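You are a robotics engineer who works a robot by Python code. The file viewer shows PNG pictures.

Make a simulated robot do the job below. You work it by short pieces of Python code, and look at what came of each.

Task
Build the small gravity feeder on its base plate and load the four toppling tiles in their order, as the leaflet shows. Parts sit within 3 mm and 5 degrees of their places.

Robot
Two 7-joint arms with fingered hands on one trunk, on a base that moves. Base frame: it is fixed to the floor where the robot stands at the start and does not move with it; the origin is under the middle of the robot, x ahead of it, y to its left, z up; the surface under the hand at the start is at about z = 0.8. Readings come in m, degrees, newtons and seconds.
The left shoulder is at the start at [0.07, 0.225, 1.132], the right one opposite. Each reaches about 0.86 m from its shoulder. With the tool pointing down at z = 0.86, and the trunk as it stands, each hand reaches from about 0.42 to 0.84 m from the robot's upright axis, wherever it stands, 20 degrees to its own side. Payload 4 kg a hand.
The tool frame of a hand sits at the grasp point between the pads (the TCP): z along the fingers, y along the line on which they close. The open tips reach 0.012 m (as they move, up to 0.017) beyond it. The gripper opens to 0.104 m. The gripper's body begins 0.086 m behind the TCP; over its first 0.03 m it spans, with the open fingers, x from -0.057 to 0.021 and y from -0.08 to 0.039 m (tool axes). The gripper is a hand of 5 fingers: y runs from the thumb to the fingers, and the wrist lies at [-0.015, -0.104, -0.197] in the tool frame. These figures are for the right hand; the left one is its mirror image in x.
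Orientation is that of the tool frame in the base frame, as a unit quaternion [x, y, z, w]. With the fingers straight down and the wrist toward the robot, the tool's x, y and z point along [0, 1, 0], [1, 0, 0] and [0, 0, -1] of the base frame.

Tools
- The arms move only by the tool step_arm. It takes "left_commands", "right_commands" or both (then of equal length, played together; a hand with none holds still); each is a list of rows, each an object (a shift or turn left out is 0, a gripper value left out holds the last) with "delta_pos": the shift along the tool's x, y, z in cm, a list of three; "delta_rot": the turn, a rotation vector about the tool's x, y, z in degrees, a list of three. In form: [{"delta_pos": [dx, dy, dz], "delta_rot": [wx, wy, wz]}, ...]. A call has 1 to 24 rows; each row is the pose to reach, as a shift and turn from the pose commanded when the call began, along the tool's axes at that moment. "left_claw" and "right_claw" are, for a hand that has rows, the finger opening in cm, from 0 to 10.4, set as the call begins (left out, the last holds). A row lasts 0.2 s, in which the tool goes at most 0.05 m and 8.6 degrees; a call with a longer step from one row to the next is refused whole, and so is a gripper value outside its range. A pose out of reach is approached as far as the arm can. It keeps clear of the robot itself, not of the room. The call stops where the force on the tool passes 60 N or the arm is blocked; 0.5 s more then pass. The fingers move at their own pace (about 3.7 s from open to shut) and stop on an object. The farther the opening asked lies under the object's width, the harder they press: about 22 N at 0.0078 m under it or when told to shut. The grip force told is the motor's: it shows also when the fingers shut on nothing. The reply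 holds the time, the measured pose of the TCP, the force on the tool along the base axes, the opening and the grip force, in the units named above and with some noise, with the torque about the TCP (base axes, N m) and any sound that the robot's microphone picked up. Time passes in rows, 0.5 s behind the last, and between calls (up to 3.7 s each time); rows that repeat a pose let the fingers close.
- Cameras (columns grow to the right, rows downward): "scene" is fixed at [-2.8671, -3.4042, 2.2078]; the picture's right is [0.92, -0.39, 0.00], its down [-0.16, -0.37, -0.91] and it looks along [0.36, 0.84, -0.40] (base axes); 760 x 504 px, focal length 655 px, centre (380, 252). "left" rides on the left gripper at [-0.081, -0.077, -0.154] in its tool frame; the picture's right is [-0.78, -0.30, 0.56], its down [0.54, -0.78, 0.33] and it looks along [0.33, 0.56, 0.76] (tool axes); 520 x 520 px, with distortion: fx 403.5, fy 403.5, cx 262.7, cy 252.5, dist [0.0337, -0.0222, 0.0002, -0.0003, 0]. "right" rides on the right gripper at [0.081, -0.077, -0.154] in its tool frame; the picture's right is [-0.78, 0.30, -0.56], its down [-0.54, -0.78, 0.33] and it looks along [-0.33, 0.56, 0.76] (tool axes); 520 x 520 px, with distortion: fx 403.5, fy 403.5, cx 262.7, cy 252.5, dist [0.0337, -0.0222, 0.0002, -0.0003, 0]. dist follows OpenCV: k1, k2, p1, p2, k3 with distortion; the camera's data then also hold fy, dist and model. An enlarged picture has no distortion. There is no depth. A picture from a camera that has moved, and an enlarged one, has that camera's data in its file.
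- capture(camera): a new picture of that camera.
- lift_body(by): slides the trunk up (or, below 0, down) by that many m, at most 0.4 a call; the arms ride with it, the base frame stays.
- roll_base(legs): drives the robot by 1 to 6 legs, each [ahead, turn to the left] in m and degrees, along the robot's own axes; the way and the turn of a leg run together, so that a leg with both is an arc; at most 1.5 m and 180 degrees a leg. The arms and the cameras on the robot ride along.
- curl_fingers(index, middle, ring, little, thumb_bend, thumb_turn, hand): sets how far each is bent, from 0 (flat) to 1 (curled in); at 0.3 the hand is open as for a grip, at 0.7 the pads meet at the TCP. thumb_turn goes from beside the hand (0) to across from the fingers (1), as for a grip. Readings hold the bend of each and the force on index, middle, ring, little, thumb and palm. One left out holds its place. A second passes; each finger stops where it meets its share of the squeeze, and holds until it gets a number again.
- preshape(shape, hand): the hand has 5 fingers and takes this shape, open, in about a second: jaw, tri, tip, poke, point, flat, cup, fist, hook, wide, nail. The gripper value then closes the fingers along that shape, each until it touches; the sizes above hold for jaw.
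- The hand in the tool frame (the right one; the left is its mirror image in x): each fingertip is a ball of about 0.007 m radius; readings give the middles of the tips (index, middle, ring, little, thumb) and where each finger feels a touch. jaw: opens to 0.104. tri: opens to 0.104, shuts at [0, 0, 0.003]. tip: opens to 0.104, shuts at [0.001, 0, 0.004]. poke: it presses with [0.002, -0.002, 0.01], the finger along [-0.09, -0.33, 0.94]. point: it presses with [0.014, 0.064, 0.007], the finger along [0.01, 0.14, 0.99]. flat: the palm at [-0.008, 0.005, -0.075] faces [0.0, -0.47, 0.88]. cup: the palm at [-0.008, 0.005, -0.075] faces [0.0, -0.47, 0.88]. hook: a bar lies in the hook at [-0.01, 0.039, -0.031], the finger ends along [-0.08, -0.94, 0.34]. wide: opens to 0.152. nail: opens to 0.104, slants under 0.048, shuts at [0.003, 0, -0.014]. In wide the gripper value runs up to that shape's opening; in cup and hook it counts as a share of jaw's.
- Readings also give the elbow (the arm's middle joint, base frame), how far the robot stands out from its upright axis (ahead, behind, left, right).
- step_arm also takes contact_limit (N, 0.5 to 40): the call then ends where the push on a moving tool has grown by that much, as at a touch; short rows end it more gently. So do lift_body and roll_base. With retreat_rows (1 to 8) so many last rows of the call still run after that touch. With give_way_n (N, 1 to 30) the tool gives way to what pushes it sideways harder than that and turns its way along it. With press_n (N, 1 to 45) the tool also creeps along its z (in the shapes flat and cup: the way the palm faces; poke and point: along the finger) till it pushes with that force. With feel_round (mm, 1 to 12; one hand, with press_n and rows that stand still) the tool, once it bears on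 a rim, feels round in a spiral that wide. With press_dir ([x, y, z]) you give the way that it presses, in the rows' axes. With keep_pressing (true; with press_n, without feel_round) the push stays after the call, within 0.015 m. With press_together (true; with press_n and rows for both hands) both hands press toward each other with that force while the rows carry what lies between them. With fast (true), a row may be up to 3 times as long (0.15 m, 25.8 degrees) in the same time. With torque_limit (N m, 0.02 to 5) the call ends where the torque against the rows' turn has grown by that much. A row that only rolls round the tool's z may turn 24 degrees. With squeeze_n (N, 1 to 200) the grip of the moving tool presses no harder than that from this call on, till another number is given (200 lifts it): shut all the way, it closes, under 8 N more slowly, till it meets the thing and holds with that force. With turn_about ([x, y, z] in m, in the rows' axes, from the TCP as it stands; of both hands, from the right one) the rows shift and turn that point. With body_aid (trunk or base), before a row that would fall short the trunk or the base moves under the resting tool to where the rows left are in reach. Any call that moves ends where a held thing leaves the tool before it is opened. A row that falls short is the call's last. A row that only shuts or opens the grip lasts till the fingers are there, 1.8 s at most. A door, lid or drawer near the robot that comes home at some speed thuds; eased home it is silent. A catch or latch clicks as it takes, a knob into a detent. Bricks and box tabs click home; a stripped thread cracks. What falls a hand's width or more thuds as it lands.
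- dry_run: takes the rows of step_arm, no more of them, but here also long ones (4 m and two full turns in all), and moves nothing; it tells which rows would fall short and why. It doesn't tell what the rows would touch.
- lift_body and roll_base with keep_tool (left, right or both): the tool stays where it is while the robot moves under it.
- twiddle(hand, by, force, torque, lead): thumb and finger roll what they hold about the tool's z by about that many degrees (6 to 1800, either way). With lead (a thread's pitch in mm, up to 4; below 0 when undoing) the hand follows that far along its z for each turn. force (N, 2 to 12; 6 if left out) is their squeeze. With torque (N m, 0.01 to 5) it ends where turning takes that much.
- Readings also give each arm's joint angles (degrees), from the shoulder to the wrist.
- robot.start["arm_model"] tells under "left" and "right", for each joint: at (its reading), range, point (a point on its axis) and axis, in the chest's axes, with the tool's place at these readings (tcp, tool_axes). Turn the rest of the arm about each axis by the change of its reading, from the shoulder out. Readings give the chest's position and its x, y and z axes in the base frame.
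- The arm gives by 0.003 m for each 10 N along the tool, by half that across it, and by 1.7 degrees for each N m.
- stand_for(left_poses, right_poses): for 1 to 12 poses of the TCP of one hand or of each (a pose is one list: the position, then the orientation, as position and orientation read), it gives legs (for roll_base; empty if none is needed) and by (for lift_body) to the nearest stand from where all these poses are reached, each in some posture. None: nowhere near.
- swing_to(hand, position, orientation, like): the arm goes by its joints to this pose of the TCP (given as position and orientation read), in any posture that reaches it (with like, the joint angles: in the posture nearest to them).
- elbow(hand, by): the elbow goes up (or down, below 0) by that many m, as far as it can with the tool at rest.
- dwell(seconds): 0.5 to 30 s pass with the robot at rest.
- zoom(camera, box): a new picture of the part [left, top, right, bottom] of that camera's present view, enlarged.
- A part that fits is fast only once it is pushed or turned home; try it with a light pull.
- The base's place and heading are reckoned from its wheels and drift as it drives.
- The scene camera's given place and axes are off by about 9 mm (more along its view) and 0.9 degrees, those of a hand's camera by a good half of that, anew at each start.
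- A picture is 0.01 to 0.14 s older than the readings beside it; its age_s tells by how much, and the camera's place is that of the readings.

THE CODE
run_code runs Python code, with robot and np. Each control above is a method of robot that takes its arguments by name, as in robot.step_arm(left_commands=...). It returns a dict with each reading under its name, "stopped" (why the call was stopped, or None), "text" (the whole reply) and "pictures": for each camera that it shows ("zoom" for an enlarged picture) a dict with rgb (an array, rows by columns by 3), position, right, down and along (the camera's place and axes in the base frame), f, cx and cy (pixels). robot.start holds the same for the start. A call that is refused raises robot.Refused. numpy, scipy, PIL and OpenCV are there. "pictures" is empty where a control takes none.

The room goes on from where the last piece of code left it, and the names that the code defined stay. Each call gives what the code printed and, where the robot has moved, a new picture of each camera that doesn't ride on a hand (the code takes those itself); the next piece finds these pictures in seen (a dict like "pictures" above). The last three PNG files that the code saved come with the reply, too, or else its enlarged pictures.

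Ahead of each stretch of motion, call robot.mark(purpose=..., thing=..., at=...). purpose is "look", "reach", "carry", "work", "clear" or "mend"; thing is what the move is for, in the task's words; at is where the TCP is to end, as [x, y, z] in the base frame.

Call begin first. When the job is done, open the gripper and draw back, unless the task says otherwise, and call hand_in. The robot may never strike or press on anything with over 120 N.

Request:
begin()

```text
The code runs in /workdir/runs/start0.
t: 0.0
left_position: [0.6053, 0.1596, 1.1093]
left_orientation: [0.706, 0.708, -0.001, -0.001]
left_force: [-0.2, 0.9, -0.8]
left_wrist_torque: [0.03, -0.01, 0.04]
left_width: 0.1037
left_grip_force: 0.1
left_shape: jaw
left_bend: [0.3, 0.3, 0.3, 0.3, 0.3, 0.97]
left_finger forces: [0.0, 0.0, 0.1, 0.0, 0.0, 0.0]
left_fingertips: [[-0.0059, 0.0584, 0.0027], [0.0109, 0.0593, 0.004], [0.0286, 0.06, -0.0002], [0.0425, 0.0566, -0.0186], [0.0001, -0.0593, 0.0018]]
left_joint angles: [74.8, 20.1, -31.7, 93.6, 37.7, -115.2, 34.7]
left_elbow: [0.3775, 0.3255, 1.0678]
right_position: [0.4911, -0.3024, 1.1317]
right_orientation: [0.706, 0.708, 0.0, 0.0]
right_force: [-0.4, -0.8, 0.1]
right_wrist_torque: [-0.03, -0.01, 0.01]
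right_width: 0.1039
right_grip_force: 0.1
right_shape: jaw
right_bend: [0.3, 0.3, 0.3, 0.3, 0.3, 0.97]
right_finger forces: [0.1, 0.0, 0.0, 0.0, 0.0, 0.0]
right_fingertips: [[0.0061, 0.0574, 0.0032], [-0.0107, 0.0586, 0.0035], [-0.028, 0.059, 0.0003], [-0.043, 0.0574, -0.019], [0.0002, -0.0597, 0.0021]]
right_joint angles: [-9.4, 127.9, 26.1, 113.8, 105.4, -56.9, 42.5]
right_elbow: [0.1206, -0.4793, 1.3365]
trunk travel left (down, up): [-0.627, 0.313]
robot x, y, heading: [-0.0017, 0.0005, 0.2]
stands out: [0.681, 0.27, 0.404, 0.562]
chest position: [-0.0001, -0.0002, 1.1303]
chest axes: [[1.0, 0.0, -0.0002], [0.0, 1.0, 0.0001], [0.0002, -0.0001, 1.0]]
at 0 s; pictures: scene
```

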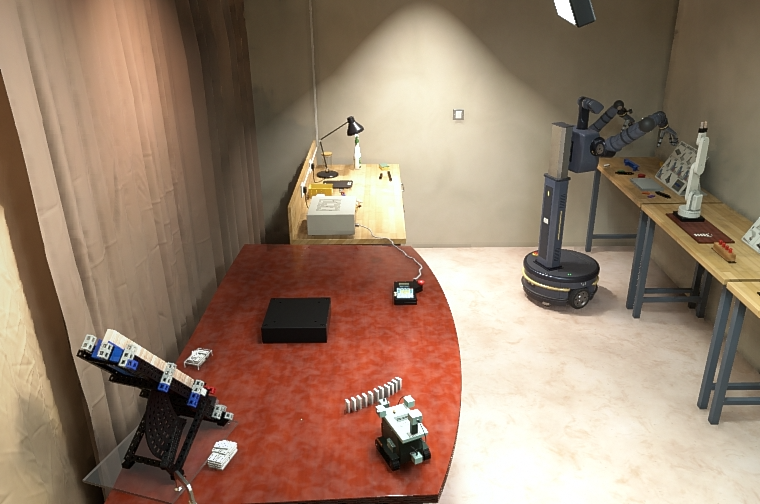

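```python
from PIL import Image
import json
def save(p,name,scale=1):
    im=Image.fromarray(p['rgb'])
    if scale!=1: im=im.resize((int(im.width*scale),int(im.height*scale)),Image.LANCZOS)
    im.save(name)
r=robot.zoom(camera='scene',box=[590,120,720,220])
print(r['text']); save(r['pictures']['zoom'],'z.png')
L=robot.capture(camera='left'); save(L['pictures']['left'],'l.png',2)
R=robot.capture(camera='right'); save(R['pictures']['right'],'r.png',2)
print({k:v for k,v in L['pictures']['left'].items() if k!='rgb'})
print(robot.start.keys())
print(robot.start['arm_model'])
```

```text
5.04 times; it has an f, cx and cy of its own
{'position': array([0.529 , 0.0796, 1.263 ]), 'right': array([-0.2962, -0.7755, -0.5575]), 'down': array([-0.7787,  0.5341, -0.3292]), 'along': array([ 0.5531,  0.3366, -0.7621]), 'f': 403.5, 'cx': 262.7, 'cy': 252.5, 'fy': 403.5, 'dist': array([ 0.0337, -0.0222,  0.0002, -0.0003,  0.    ]), 'model': 'radial', 'age_s': 0.05}
dict_keys(['stopped', 'text', 't', 'left_position', 'left_orientation', 'left_force', 'left_wrist_torque', 'left_width', 'left_grip_force', 'left_shape', 'left_bend', 'left_finger forces', 'left_fingertips', 'left_joint angles', 'left_elbow', 'right_position', 'right_orientation', 'right_force', 'right_wrist_torque', 'right_width', 'right_grip_force', 'right_shape', 'right_bend', 'right_finger forces', 'right_fingertips', 'right_joint angles', 'right_elbow', 'trunk travel left (down, up)', 'robot x, y, heading', 'stands out', 'chest position', 'chest axes', 'pictures', 'arm_model'])
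{'left': {'at': [74.76, 20.09, -31.74, 93.64, 37.65, -115.17, 34.72], 'range': [[-66.0, 170.0], [-23.0, 147.0], [-147.0, 147.0], [2.0, 144.0], [-164.0, 164.0], [-115.0, 115.0], [-172.0, 172.0]], 'point': [[0.0698, 0.1551, 0.0001], [0.0698, 0.2251, 0.0001], [0.1595, 0.2591, -0.0244], [0.3768, 0.3285, -0.0659], [0.4291, 0.2837, 0.0083], [0.5006, 0.1752, 0.1742], [0.5337, 0.1752, 0.1303]], 'axis': [[0.0, -1.0, 0.0001], [0.2627, 0.0001, 0.9649], [-0.9062, -0.3434, 0.2467], [0.1437, -0.7988, -0.5842], [-0.3393, 0.5148, -0.7873], [-0.4542, -0.8226, -0.3421], [-0.6012, -0.0004, 0.7991]], 'slides': [False, False, False, False, False, False, False], 'tcp': [0.6049, 0.1602, -0.0231], 'tool_axes': [[-0.0011, 1.0, -0.0003], [1.0, 0.0011, -0.0007], [-0.0007, -0.0003, -1.0]]}, 'right': {'at': [-9.35, 127.88, 26.12, 113.84, 105.38, -56.88, 42.52], 'range': [[-66.0, 170.0], [-23.0, 147.0], [-147.0, 147.0], [2.0, 144.0], [-164.0, 164.0], [-115.0, 115.0], [-172.0, 172.0]], 'point': [[0.0698, -0.1549, 0.0001], [0.0698, -0.2249, 0.0001], [0.0797, -0.3031, 0.0601], [0.1215, -0.48, 0.204], [0.2125, -0.436, 0.2103], [0.3857, -0.3167, 0.1966], [0.4188, -0.3166, 0.1527]], 'axis': [[0.0, -1.0, 0.0001], [-0.9867, 0.0, 0.1623], [0.0997, -0.7892, 0.6059], [-0.3194, 0.5514, 0.7707], [0.8217, 0.5663, -0.0646], [0.5399, -0.7369, 0.4068], [0.602, 0.0003, -0.7985]], 'slides': [False, False, False, False, False, False, False], 'tcp': [0.4902, -0.3016, -0.0006], 'tool_axes': [[-0.0003, 1.0, 0.0001], [1.0, 0.0003, 0.0002], [0.0002, 0.0001, -1.0]]}}
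at 0 s; pictures: z.png, l.png, r.png
```

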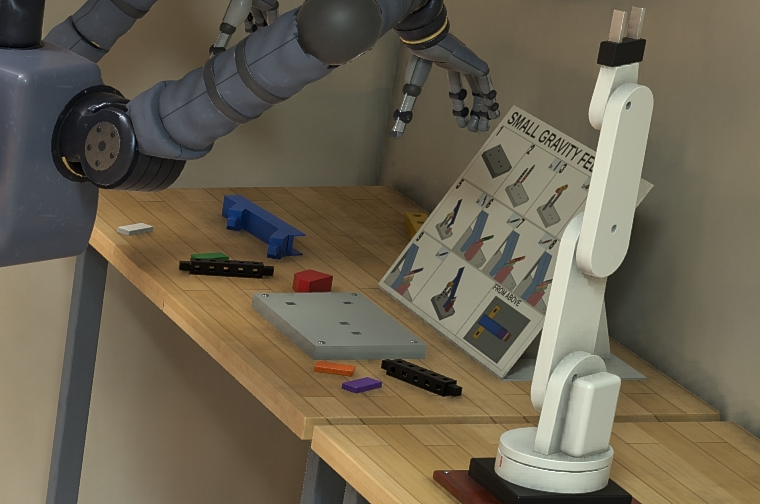

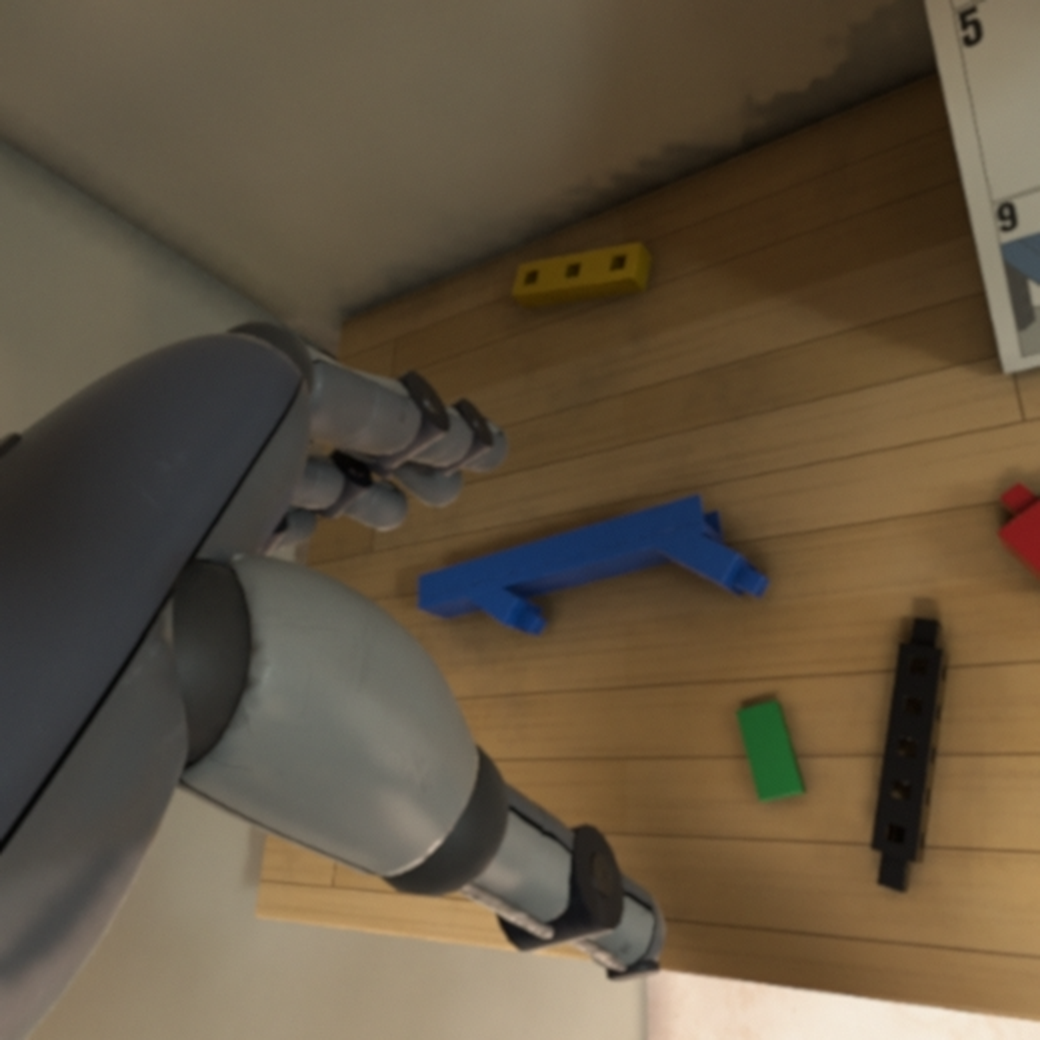

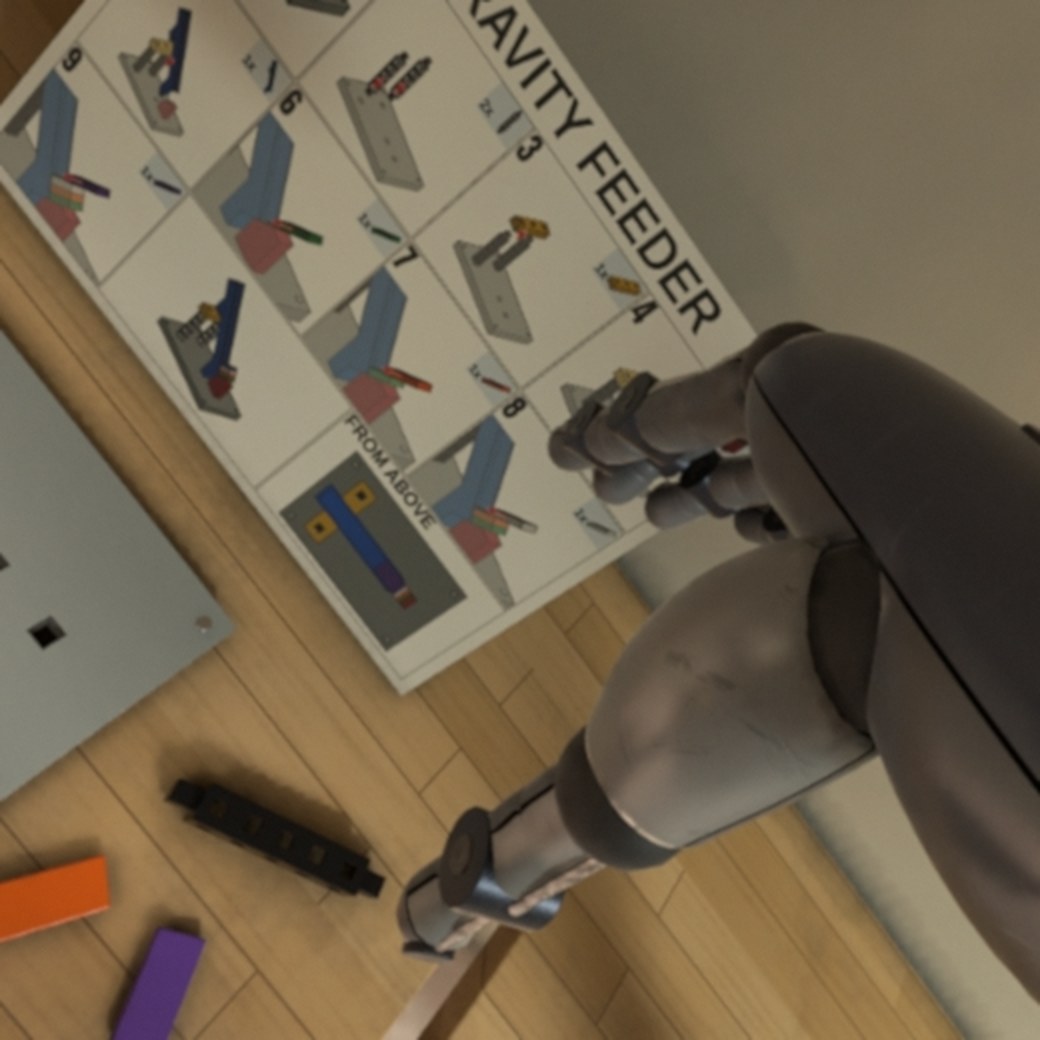

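```python
def zoom(cam,box,name=None,scale=1):
    p=robot.zoom(camera=cam,box=box)['pictures']['zoom']
    if name: save(p,name,scale)
    return p
a=zoom('right',[150,0,290,140],'a.png',2)
b=zoom('right',[205,70,345,210],'b.png',2)
c=zoom('right',[30,0,160,130],'c.png',2)
print(a['rgb'].shape, {k:v for k,v in a.items() if k!='rgb'})
```

```text
(520, 520, 3) {'position': array([ 0.415 , -0.2204,  1.2849]), 'right': array([ 0.2964, -0.7766,  0.556 ]), 'down': array([-0.7771, -0.5345, -0.3323]), 'along': array([ 0.5552, -0.3337, -0.7618]), 'f': 1505.4, 'cx': 418.3, 'cy': 935.6, 'age_s': 0.05}
at 0 s; pictures: a.png, b.png, c.png
```

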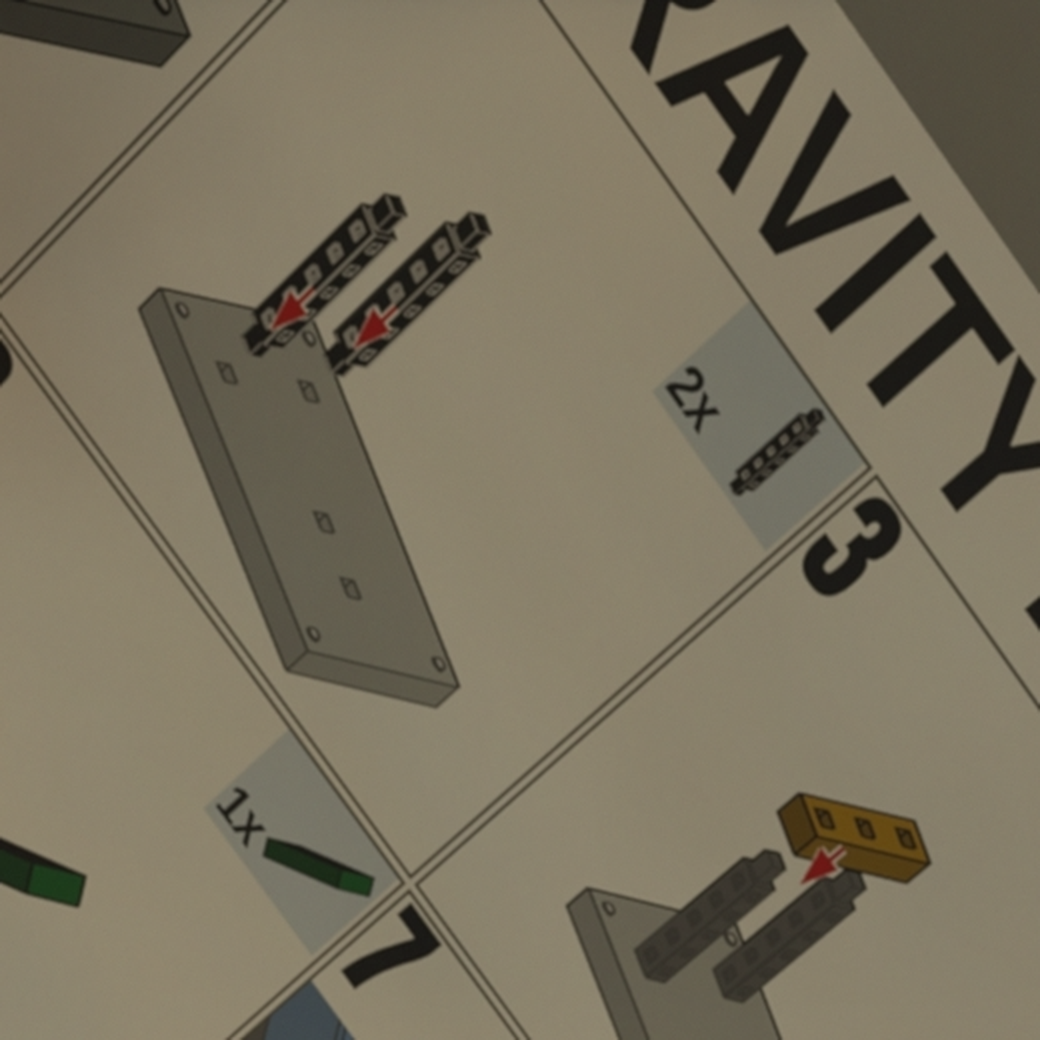

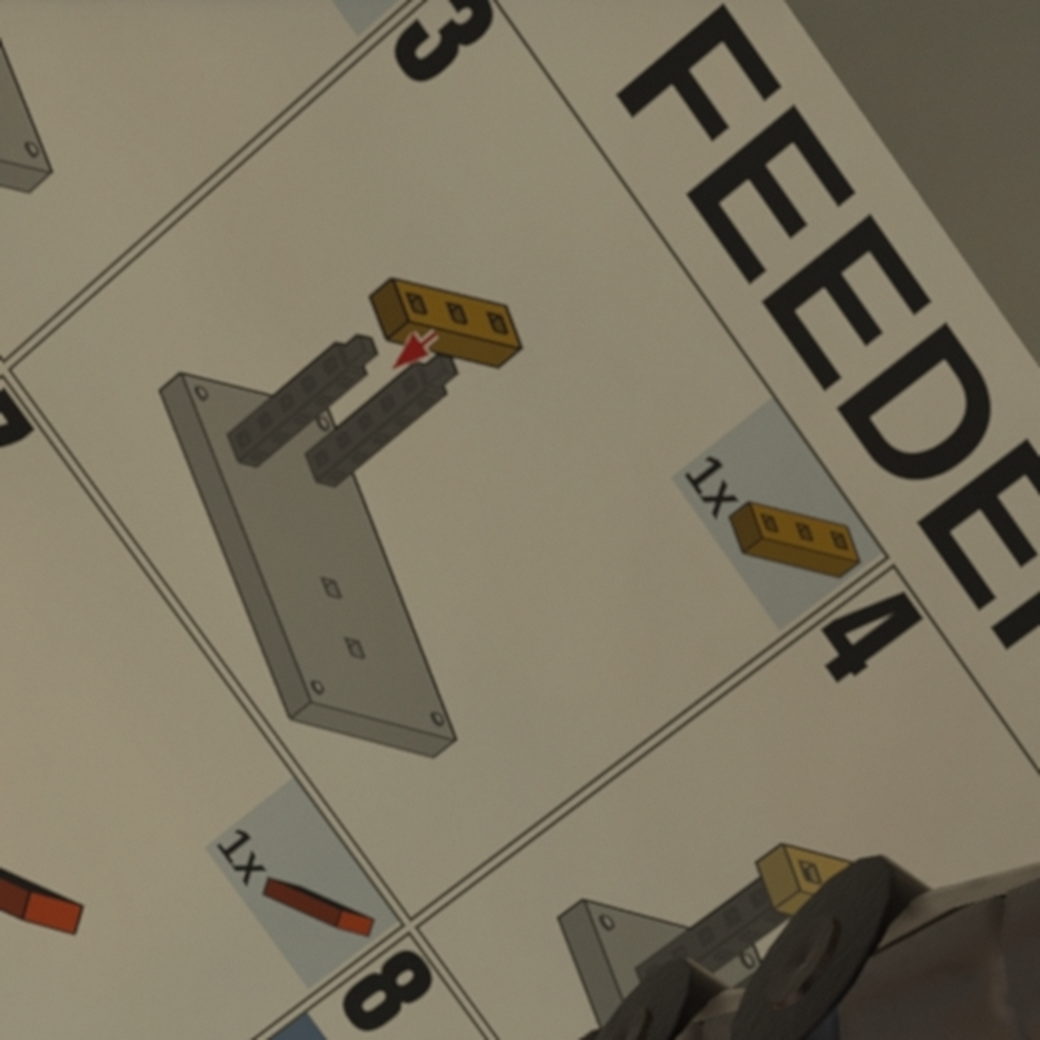

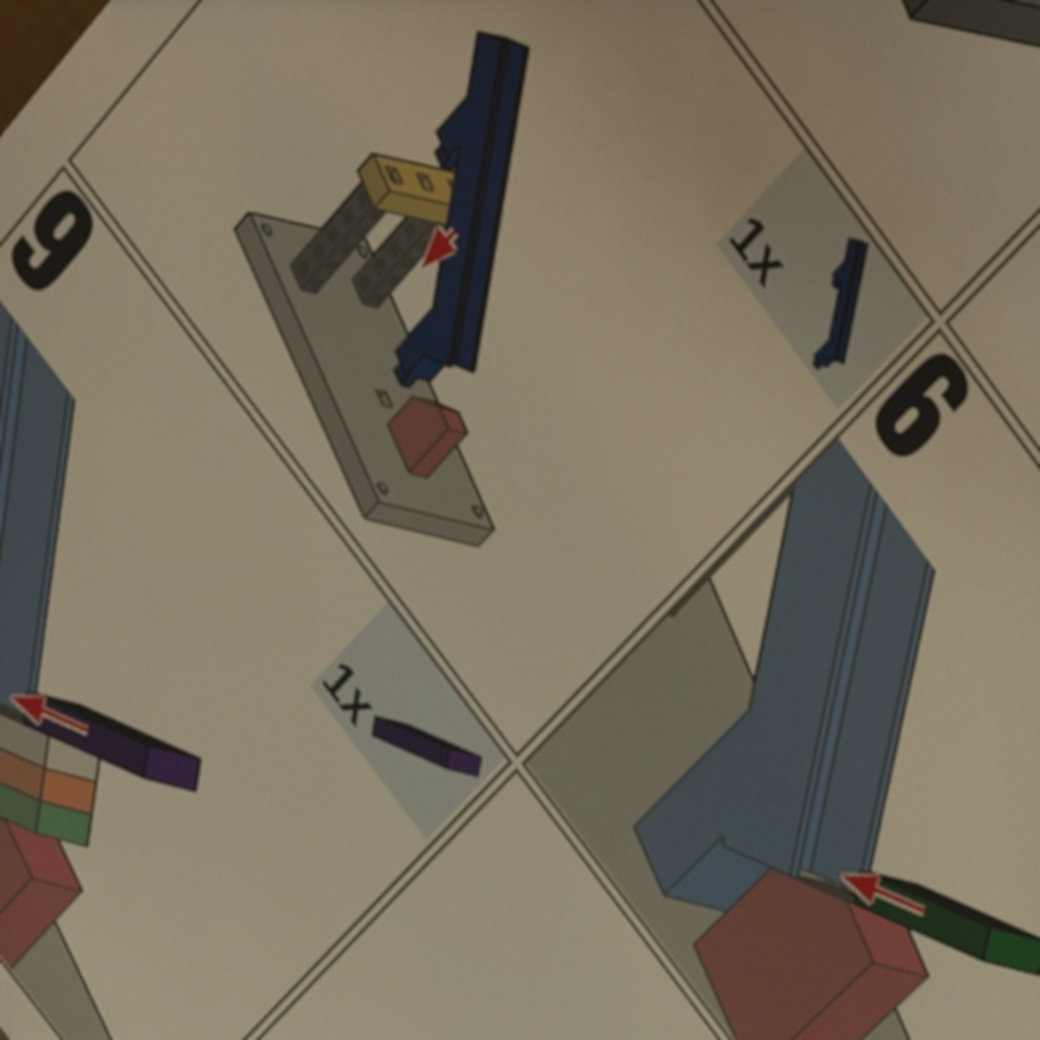

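```python
import cv2
def mosaic(cam,box=(0,0,520,520),n=5,S=5):
    # pinhole mosaic; pixel (u,v) in mosaic with f=403.5*S
    x0,y0,x1,y1=box
    f=403.5*S; cx=(262.7-x0)*S; cy=(252.5-y0)*S
    W=int((x1-x0)*S);H=int((y1-y0)*S)
    acc=np.zeros((H,W,3),np.float32); w=np.zeros((H,W),np.float32)
    sx=(x1-x0)/n; sy=(y1-y0)/n
    for i in range(n):
        for j in range(n):
            b=[max(0,x0+i*sx-6),max(0,y0+j*sy-6),min(520,x0+(i+1)*sx+6),min(520,y0+(j+1)*sy+6)]
            p=robot.zoom(camera=cam,box=[int(v) for v in b])['pictures']['zoom']
            k=f/p['f']
            M=np.array([[k,0,cx-k*p['cx']],[0,k,cy-k*p['cy']]])
            acc+=cv2.warpAffine(p['rgb'].astype(np.float32),M,(W,H),flags=cv2.INTER_LINEAR)
            w+=cv2.warpAffine(np.ones(p['rgb'].shape[:2],np.float32),M,(W,H),flags=cv2.INTER_LINEAR)
    out=dict(p); out['rgb']=np.clip(acc/np.maximum(w,1e-3)[...,None],0,255).astype(np.uint8)
    out['f']=f;out['cx']=cx;out['cy']=cy
    return out
MR0=mosaic('right'); ML0=mosaic('left')
save(MR0,'MR0.png'); save(ML0,'ML0.png')
# rectify leaflet
src=np.float32([[398,683],[256,492],[545,143],[708,372]])*2.5
def crop(p,box,name,scale=1,gain=1.0):
    x0,y0,x1,y1=[int(v) for v in box]
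    im=p['rgb'][y0:y1,x0:x1].astype(np.float32)
    im=np.clip(255*(im/255)**(1/gain),0,255).astype(np.uint8)
    Image.fromarray(im).resize((int((x1-x0)*scale),int((y1-y0)*scale)),Image.LANCZOS).save(name)
src=np.float32([[402,682],[101,284],[300,89],[645,297]])*2.5
```

```text
at 0 s; pictures: none, as the robot has not moved
```

```python
# grid corners: (col,row) intersections of the leaflet panels, in the x2 picture
pts={(1,2):(189,191),(2,1):(414,241),(3,1):(521,390),(1,1):(294,79),(1,3):(101,284),(2,3):(257,488),(0,2):(77,42)}
src=np.float32(list(pts.values()))*2.5
dst=np.float32([(60+c*420,260+r*420) for c,r in pts])
Hh,_=cv2.findHomography(src,dst)
print(cv2.perspectiveTransform(src[None],Hh)-dst)
im=cv2.warpPerspective(MR0['rgb'],Hh,(1850,1600),flags=cv2.INTER_CUBIC)
im=np.clip(im.astype(float)*np.array([1.55,1.65,2.0]),0,255).astype(np.uint8)
Image.fromarray(im).save('leaf.png')
```

```text
[[[-21.96045     34.031372  ]
  [ 10.367371   -10.014465  ]
  [-13.484863    16.517273  ]
  [ -0.26293945 -28.67517   ]
  [-39.345154   -24.705688  ]
  [ 35.37018     -5.383911  ]
  [ 29.315826    18.23059   ]]]
at 0 s; pictures: leaf.png
```

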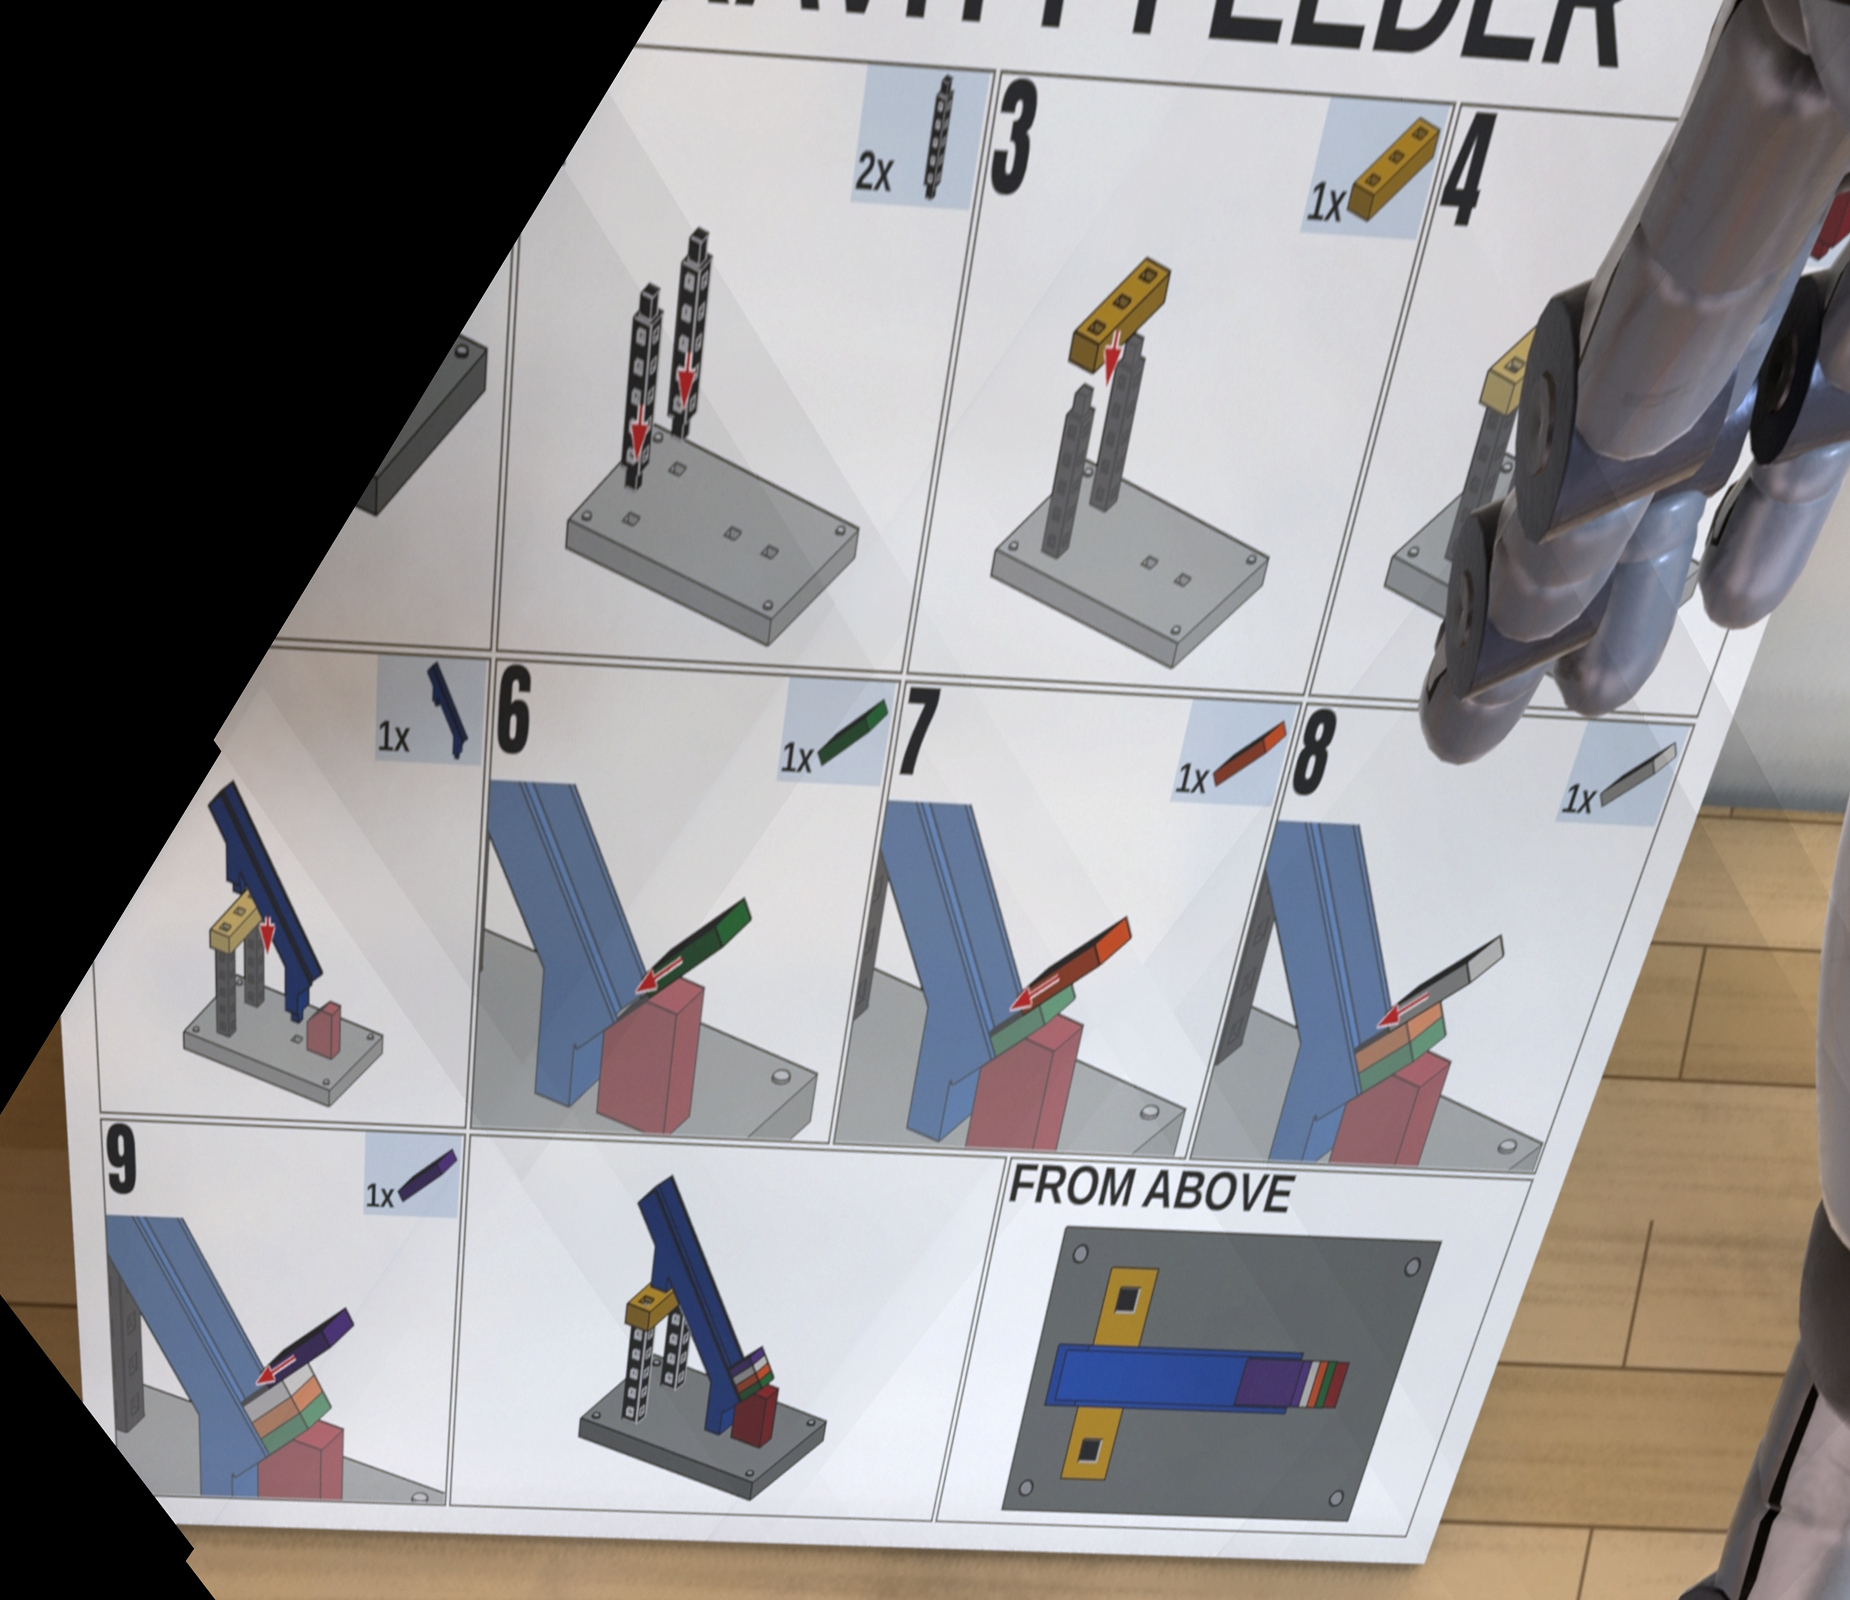

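```python
pts={(1,1): (494,655), (2,1): (904,677), (3,1): (1306,699), (4,1): (1700,720), (1,2): (467,1131), (2,2): (832,1147), (3,2): (1188,1163), (4,2):(1538,1176), (0,2): (98,1115), (1,3): (448,1507), (4,3): (1409,1538), (2,0): (998,68), (3,0): (1457,100)}
src=cv2.perspectiveTransform(np.float32(list(pts.values()))[None],np.linalg.inv(Hh))[0]
g=np.float32(list(pts))
Hg,_=cv2.findHomography(g,src)
K=np.array([[MR0['f'],0,MR0['cx']],[0,MR0['f'],MR0['cy']],[0,0,1]])
A=np.linalg.inv(K)@Hg
asp=np.linalg.norm(A[:,1])/np.linalg.norm(A[:,0]); print(asp, A[:,0]@A[:,1]/np.linalg.norm(A[:,1])/np.linalg.norm(A[:,0]))
def leaf(c0,r0,c1,r1,s,name):
    T=np.array([[s,0,-c0*s],[0,s*asp,-r0*s*asp],[0,0,1]])
    im=cv2.warpPerspective(MR0['rgb'],T@np.linalg.inv(Hg),(int((c1-c0)*s),int((r1-r0)*s*asp)),flags=cv2.INTER_CUBIC)
    im=np.clip(255*(im.astype(float)*np.array([1.55,1.65,2.0])/255)**0.8,0,255).astype(np.uint8)
    Image.fromarray(im).save(name)
leaf(1,2,4,3,640,'a.png'); leaf(0,1,2,2,800,'b.png'); leaf(1,0,3,1,800,'c.png')
```

```text
0.8687960730763478 0.0025015050963682686
at 0 s; pictures: a.png, b.png, c.png
```

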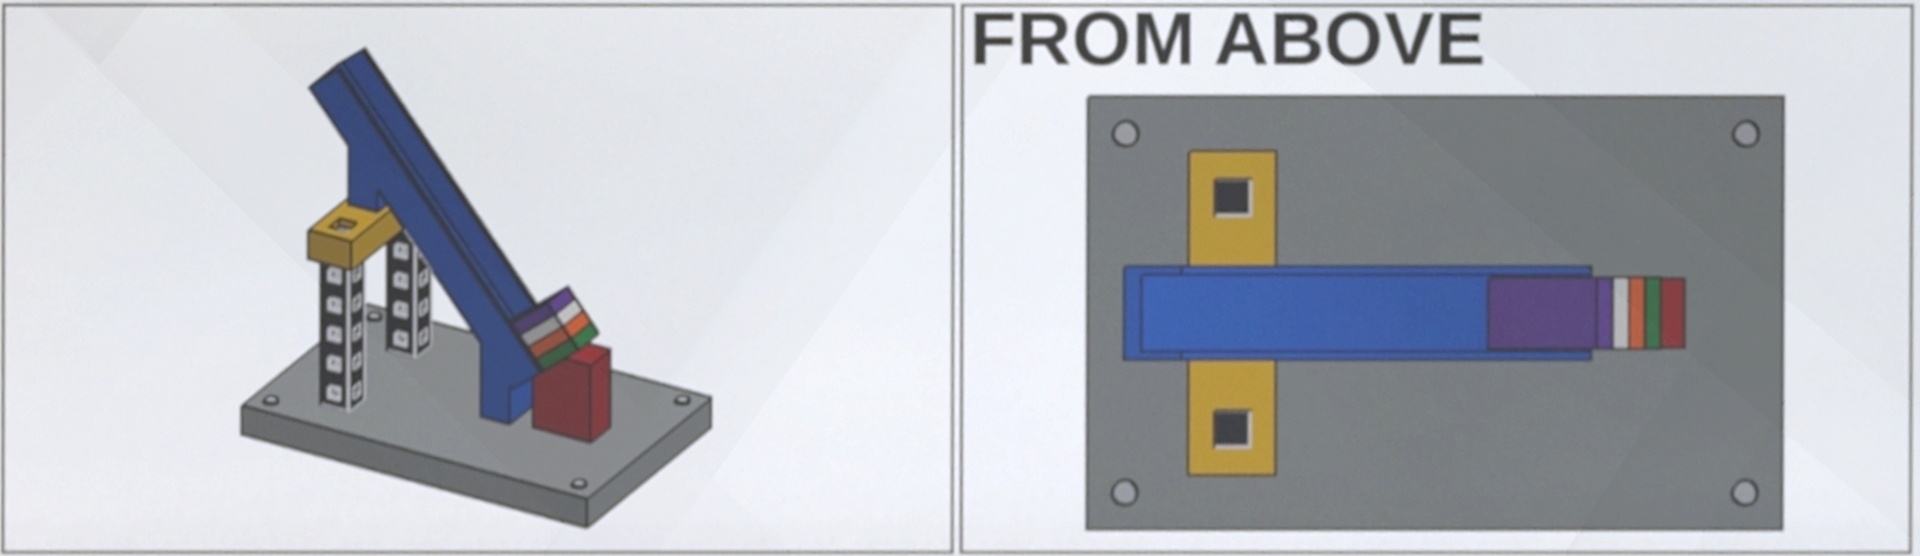

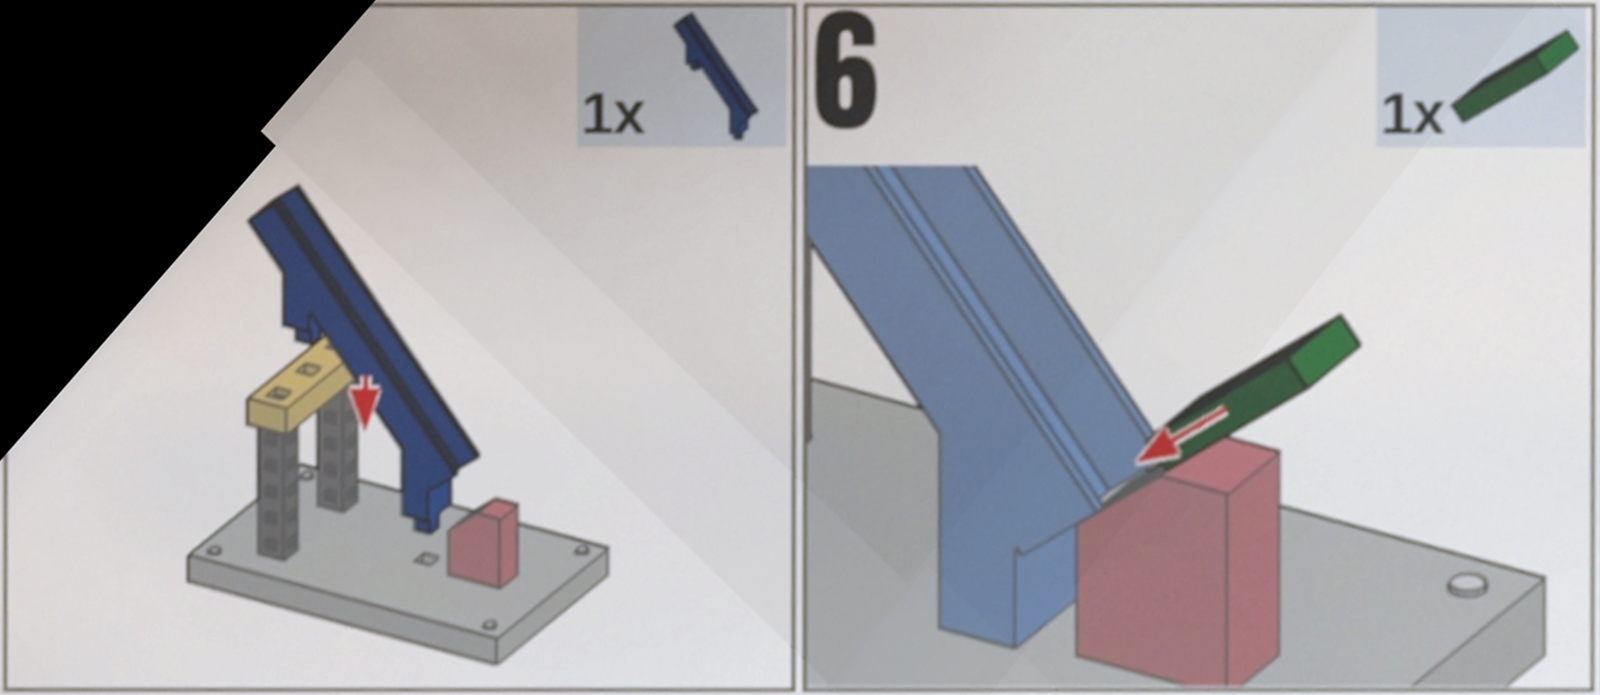

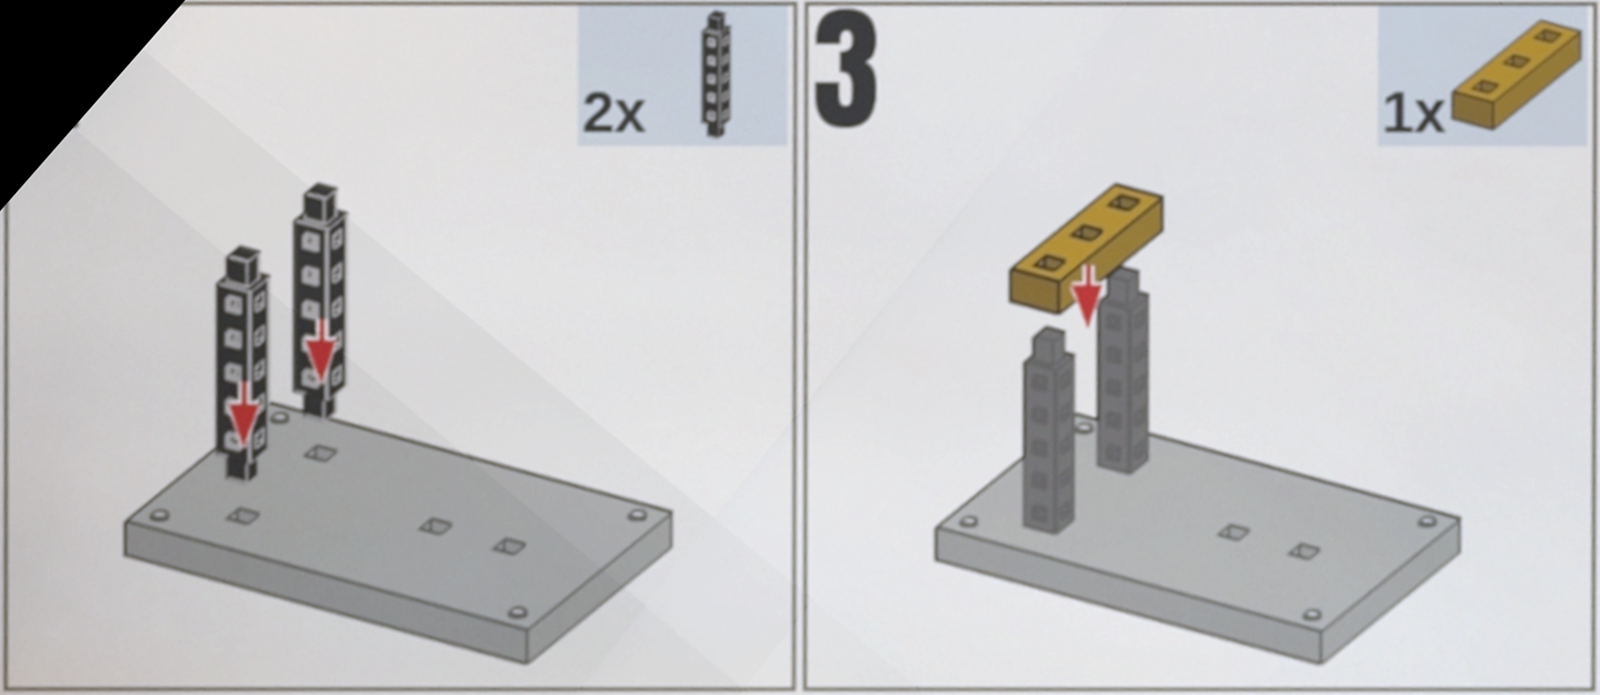

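```python
from PIL import ImageDraw
from scipy.spatial.transform import Rotation as Rot
np.set_printoptions(precision=4,suppress=True,linewidth=160)
def camR(p): return np.array([p['right'],p['down'],p['along']]).T
def proj(p,X):
    c=(np.asarray(X,float)-p['position'])@camR(p)
    return np.stack([p['f']*c[...,0]/c[...,2]+p['cx'],p['f']*c[...,1]/c[...,2]+p['cy']],-1)
def ray(p,uv):
    d=camR(p)@np.array([(uv[0]-p['cx'])/p['f'],(uv[1]-p['cy'])/p['f'],1]); return d/np.linalg.norm(d)
def onz(p,uv,z):
    d=ray(p,uv); return p['position']+d*(z-p['position'][2])/d[2]
def ortho(p,xr,yr,z,s,name,grid=0.05,gam=0.7):
    xs=np.arange(xr[1],xr[0],-1/s); ys=np.arange(yr[1],yr[0],-1/s)
    X,Y=np.meshgrid(xs,ys,indexing='ij')
    uv=proj(p,np.stack([X,Y,np.full_like(X,z)],-1)).astype(np.float32)
    im=cv2.remap(p['rgb'],uv[...,0],uv[...,1],cv2.INTER_CUBIC)
    im=Image.fromarray((255*(im/255.)**gam).astype(np.uint8)); d=ImageDraw.Draw(im)
    if grid:
        for x in np.arange(np.ceil(xr[0]/grid)*grid,xr[1],grid):
            d.text((2,(xr[1]-x)*s),'%.3f'%x,fill=(255,255,255))
            for y in np.arange(np.ceil(yr[0]/grid)*grid,yr[1],grid):
                u,v=(yr[1]-y)*s,(xr[1]-x)*s
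                d.line([u-4,v,u+4,v],fill=(0,255,255)); d.line([u,v-4,u,v+4],fill=(0,255,255)); d.text((u,2),'%.3f'%y,fill=(255,255,255))
    im.save(name); return im
S0=zoom('scene',[600,140,710,212],'z.png',2)
ortho(ML0,(0.4,1.05),(-0.05,0.65),0.8,2000,'a.png')
ortho(MR0,(0.35,0.9),(-0.45,0.15),0.8,2000,'b.png')
```

```text
at 0 s; pictures: z.png, a.png, b.png
```

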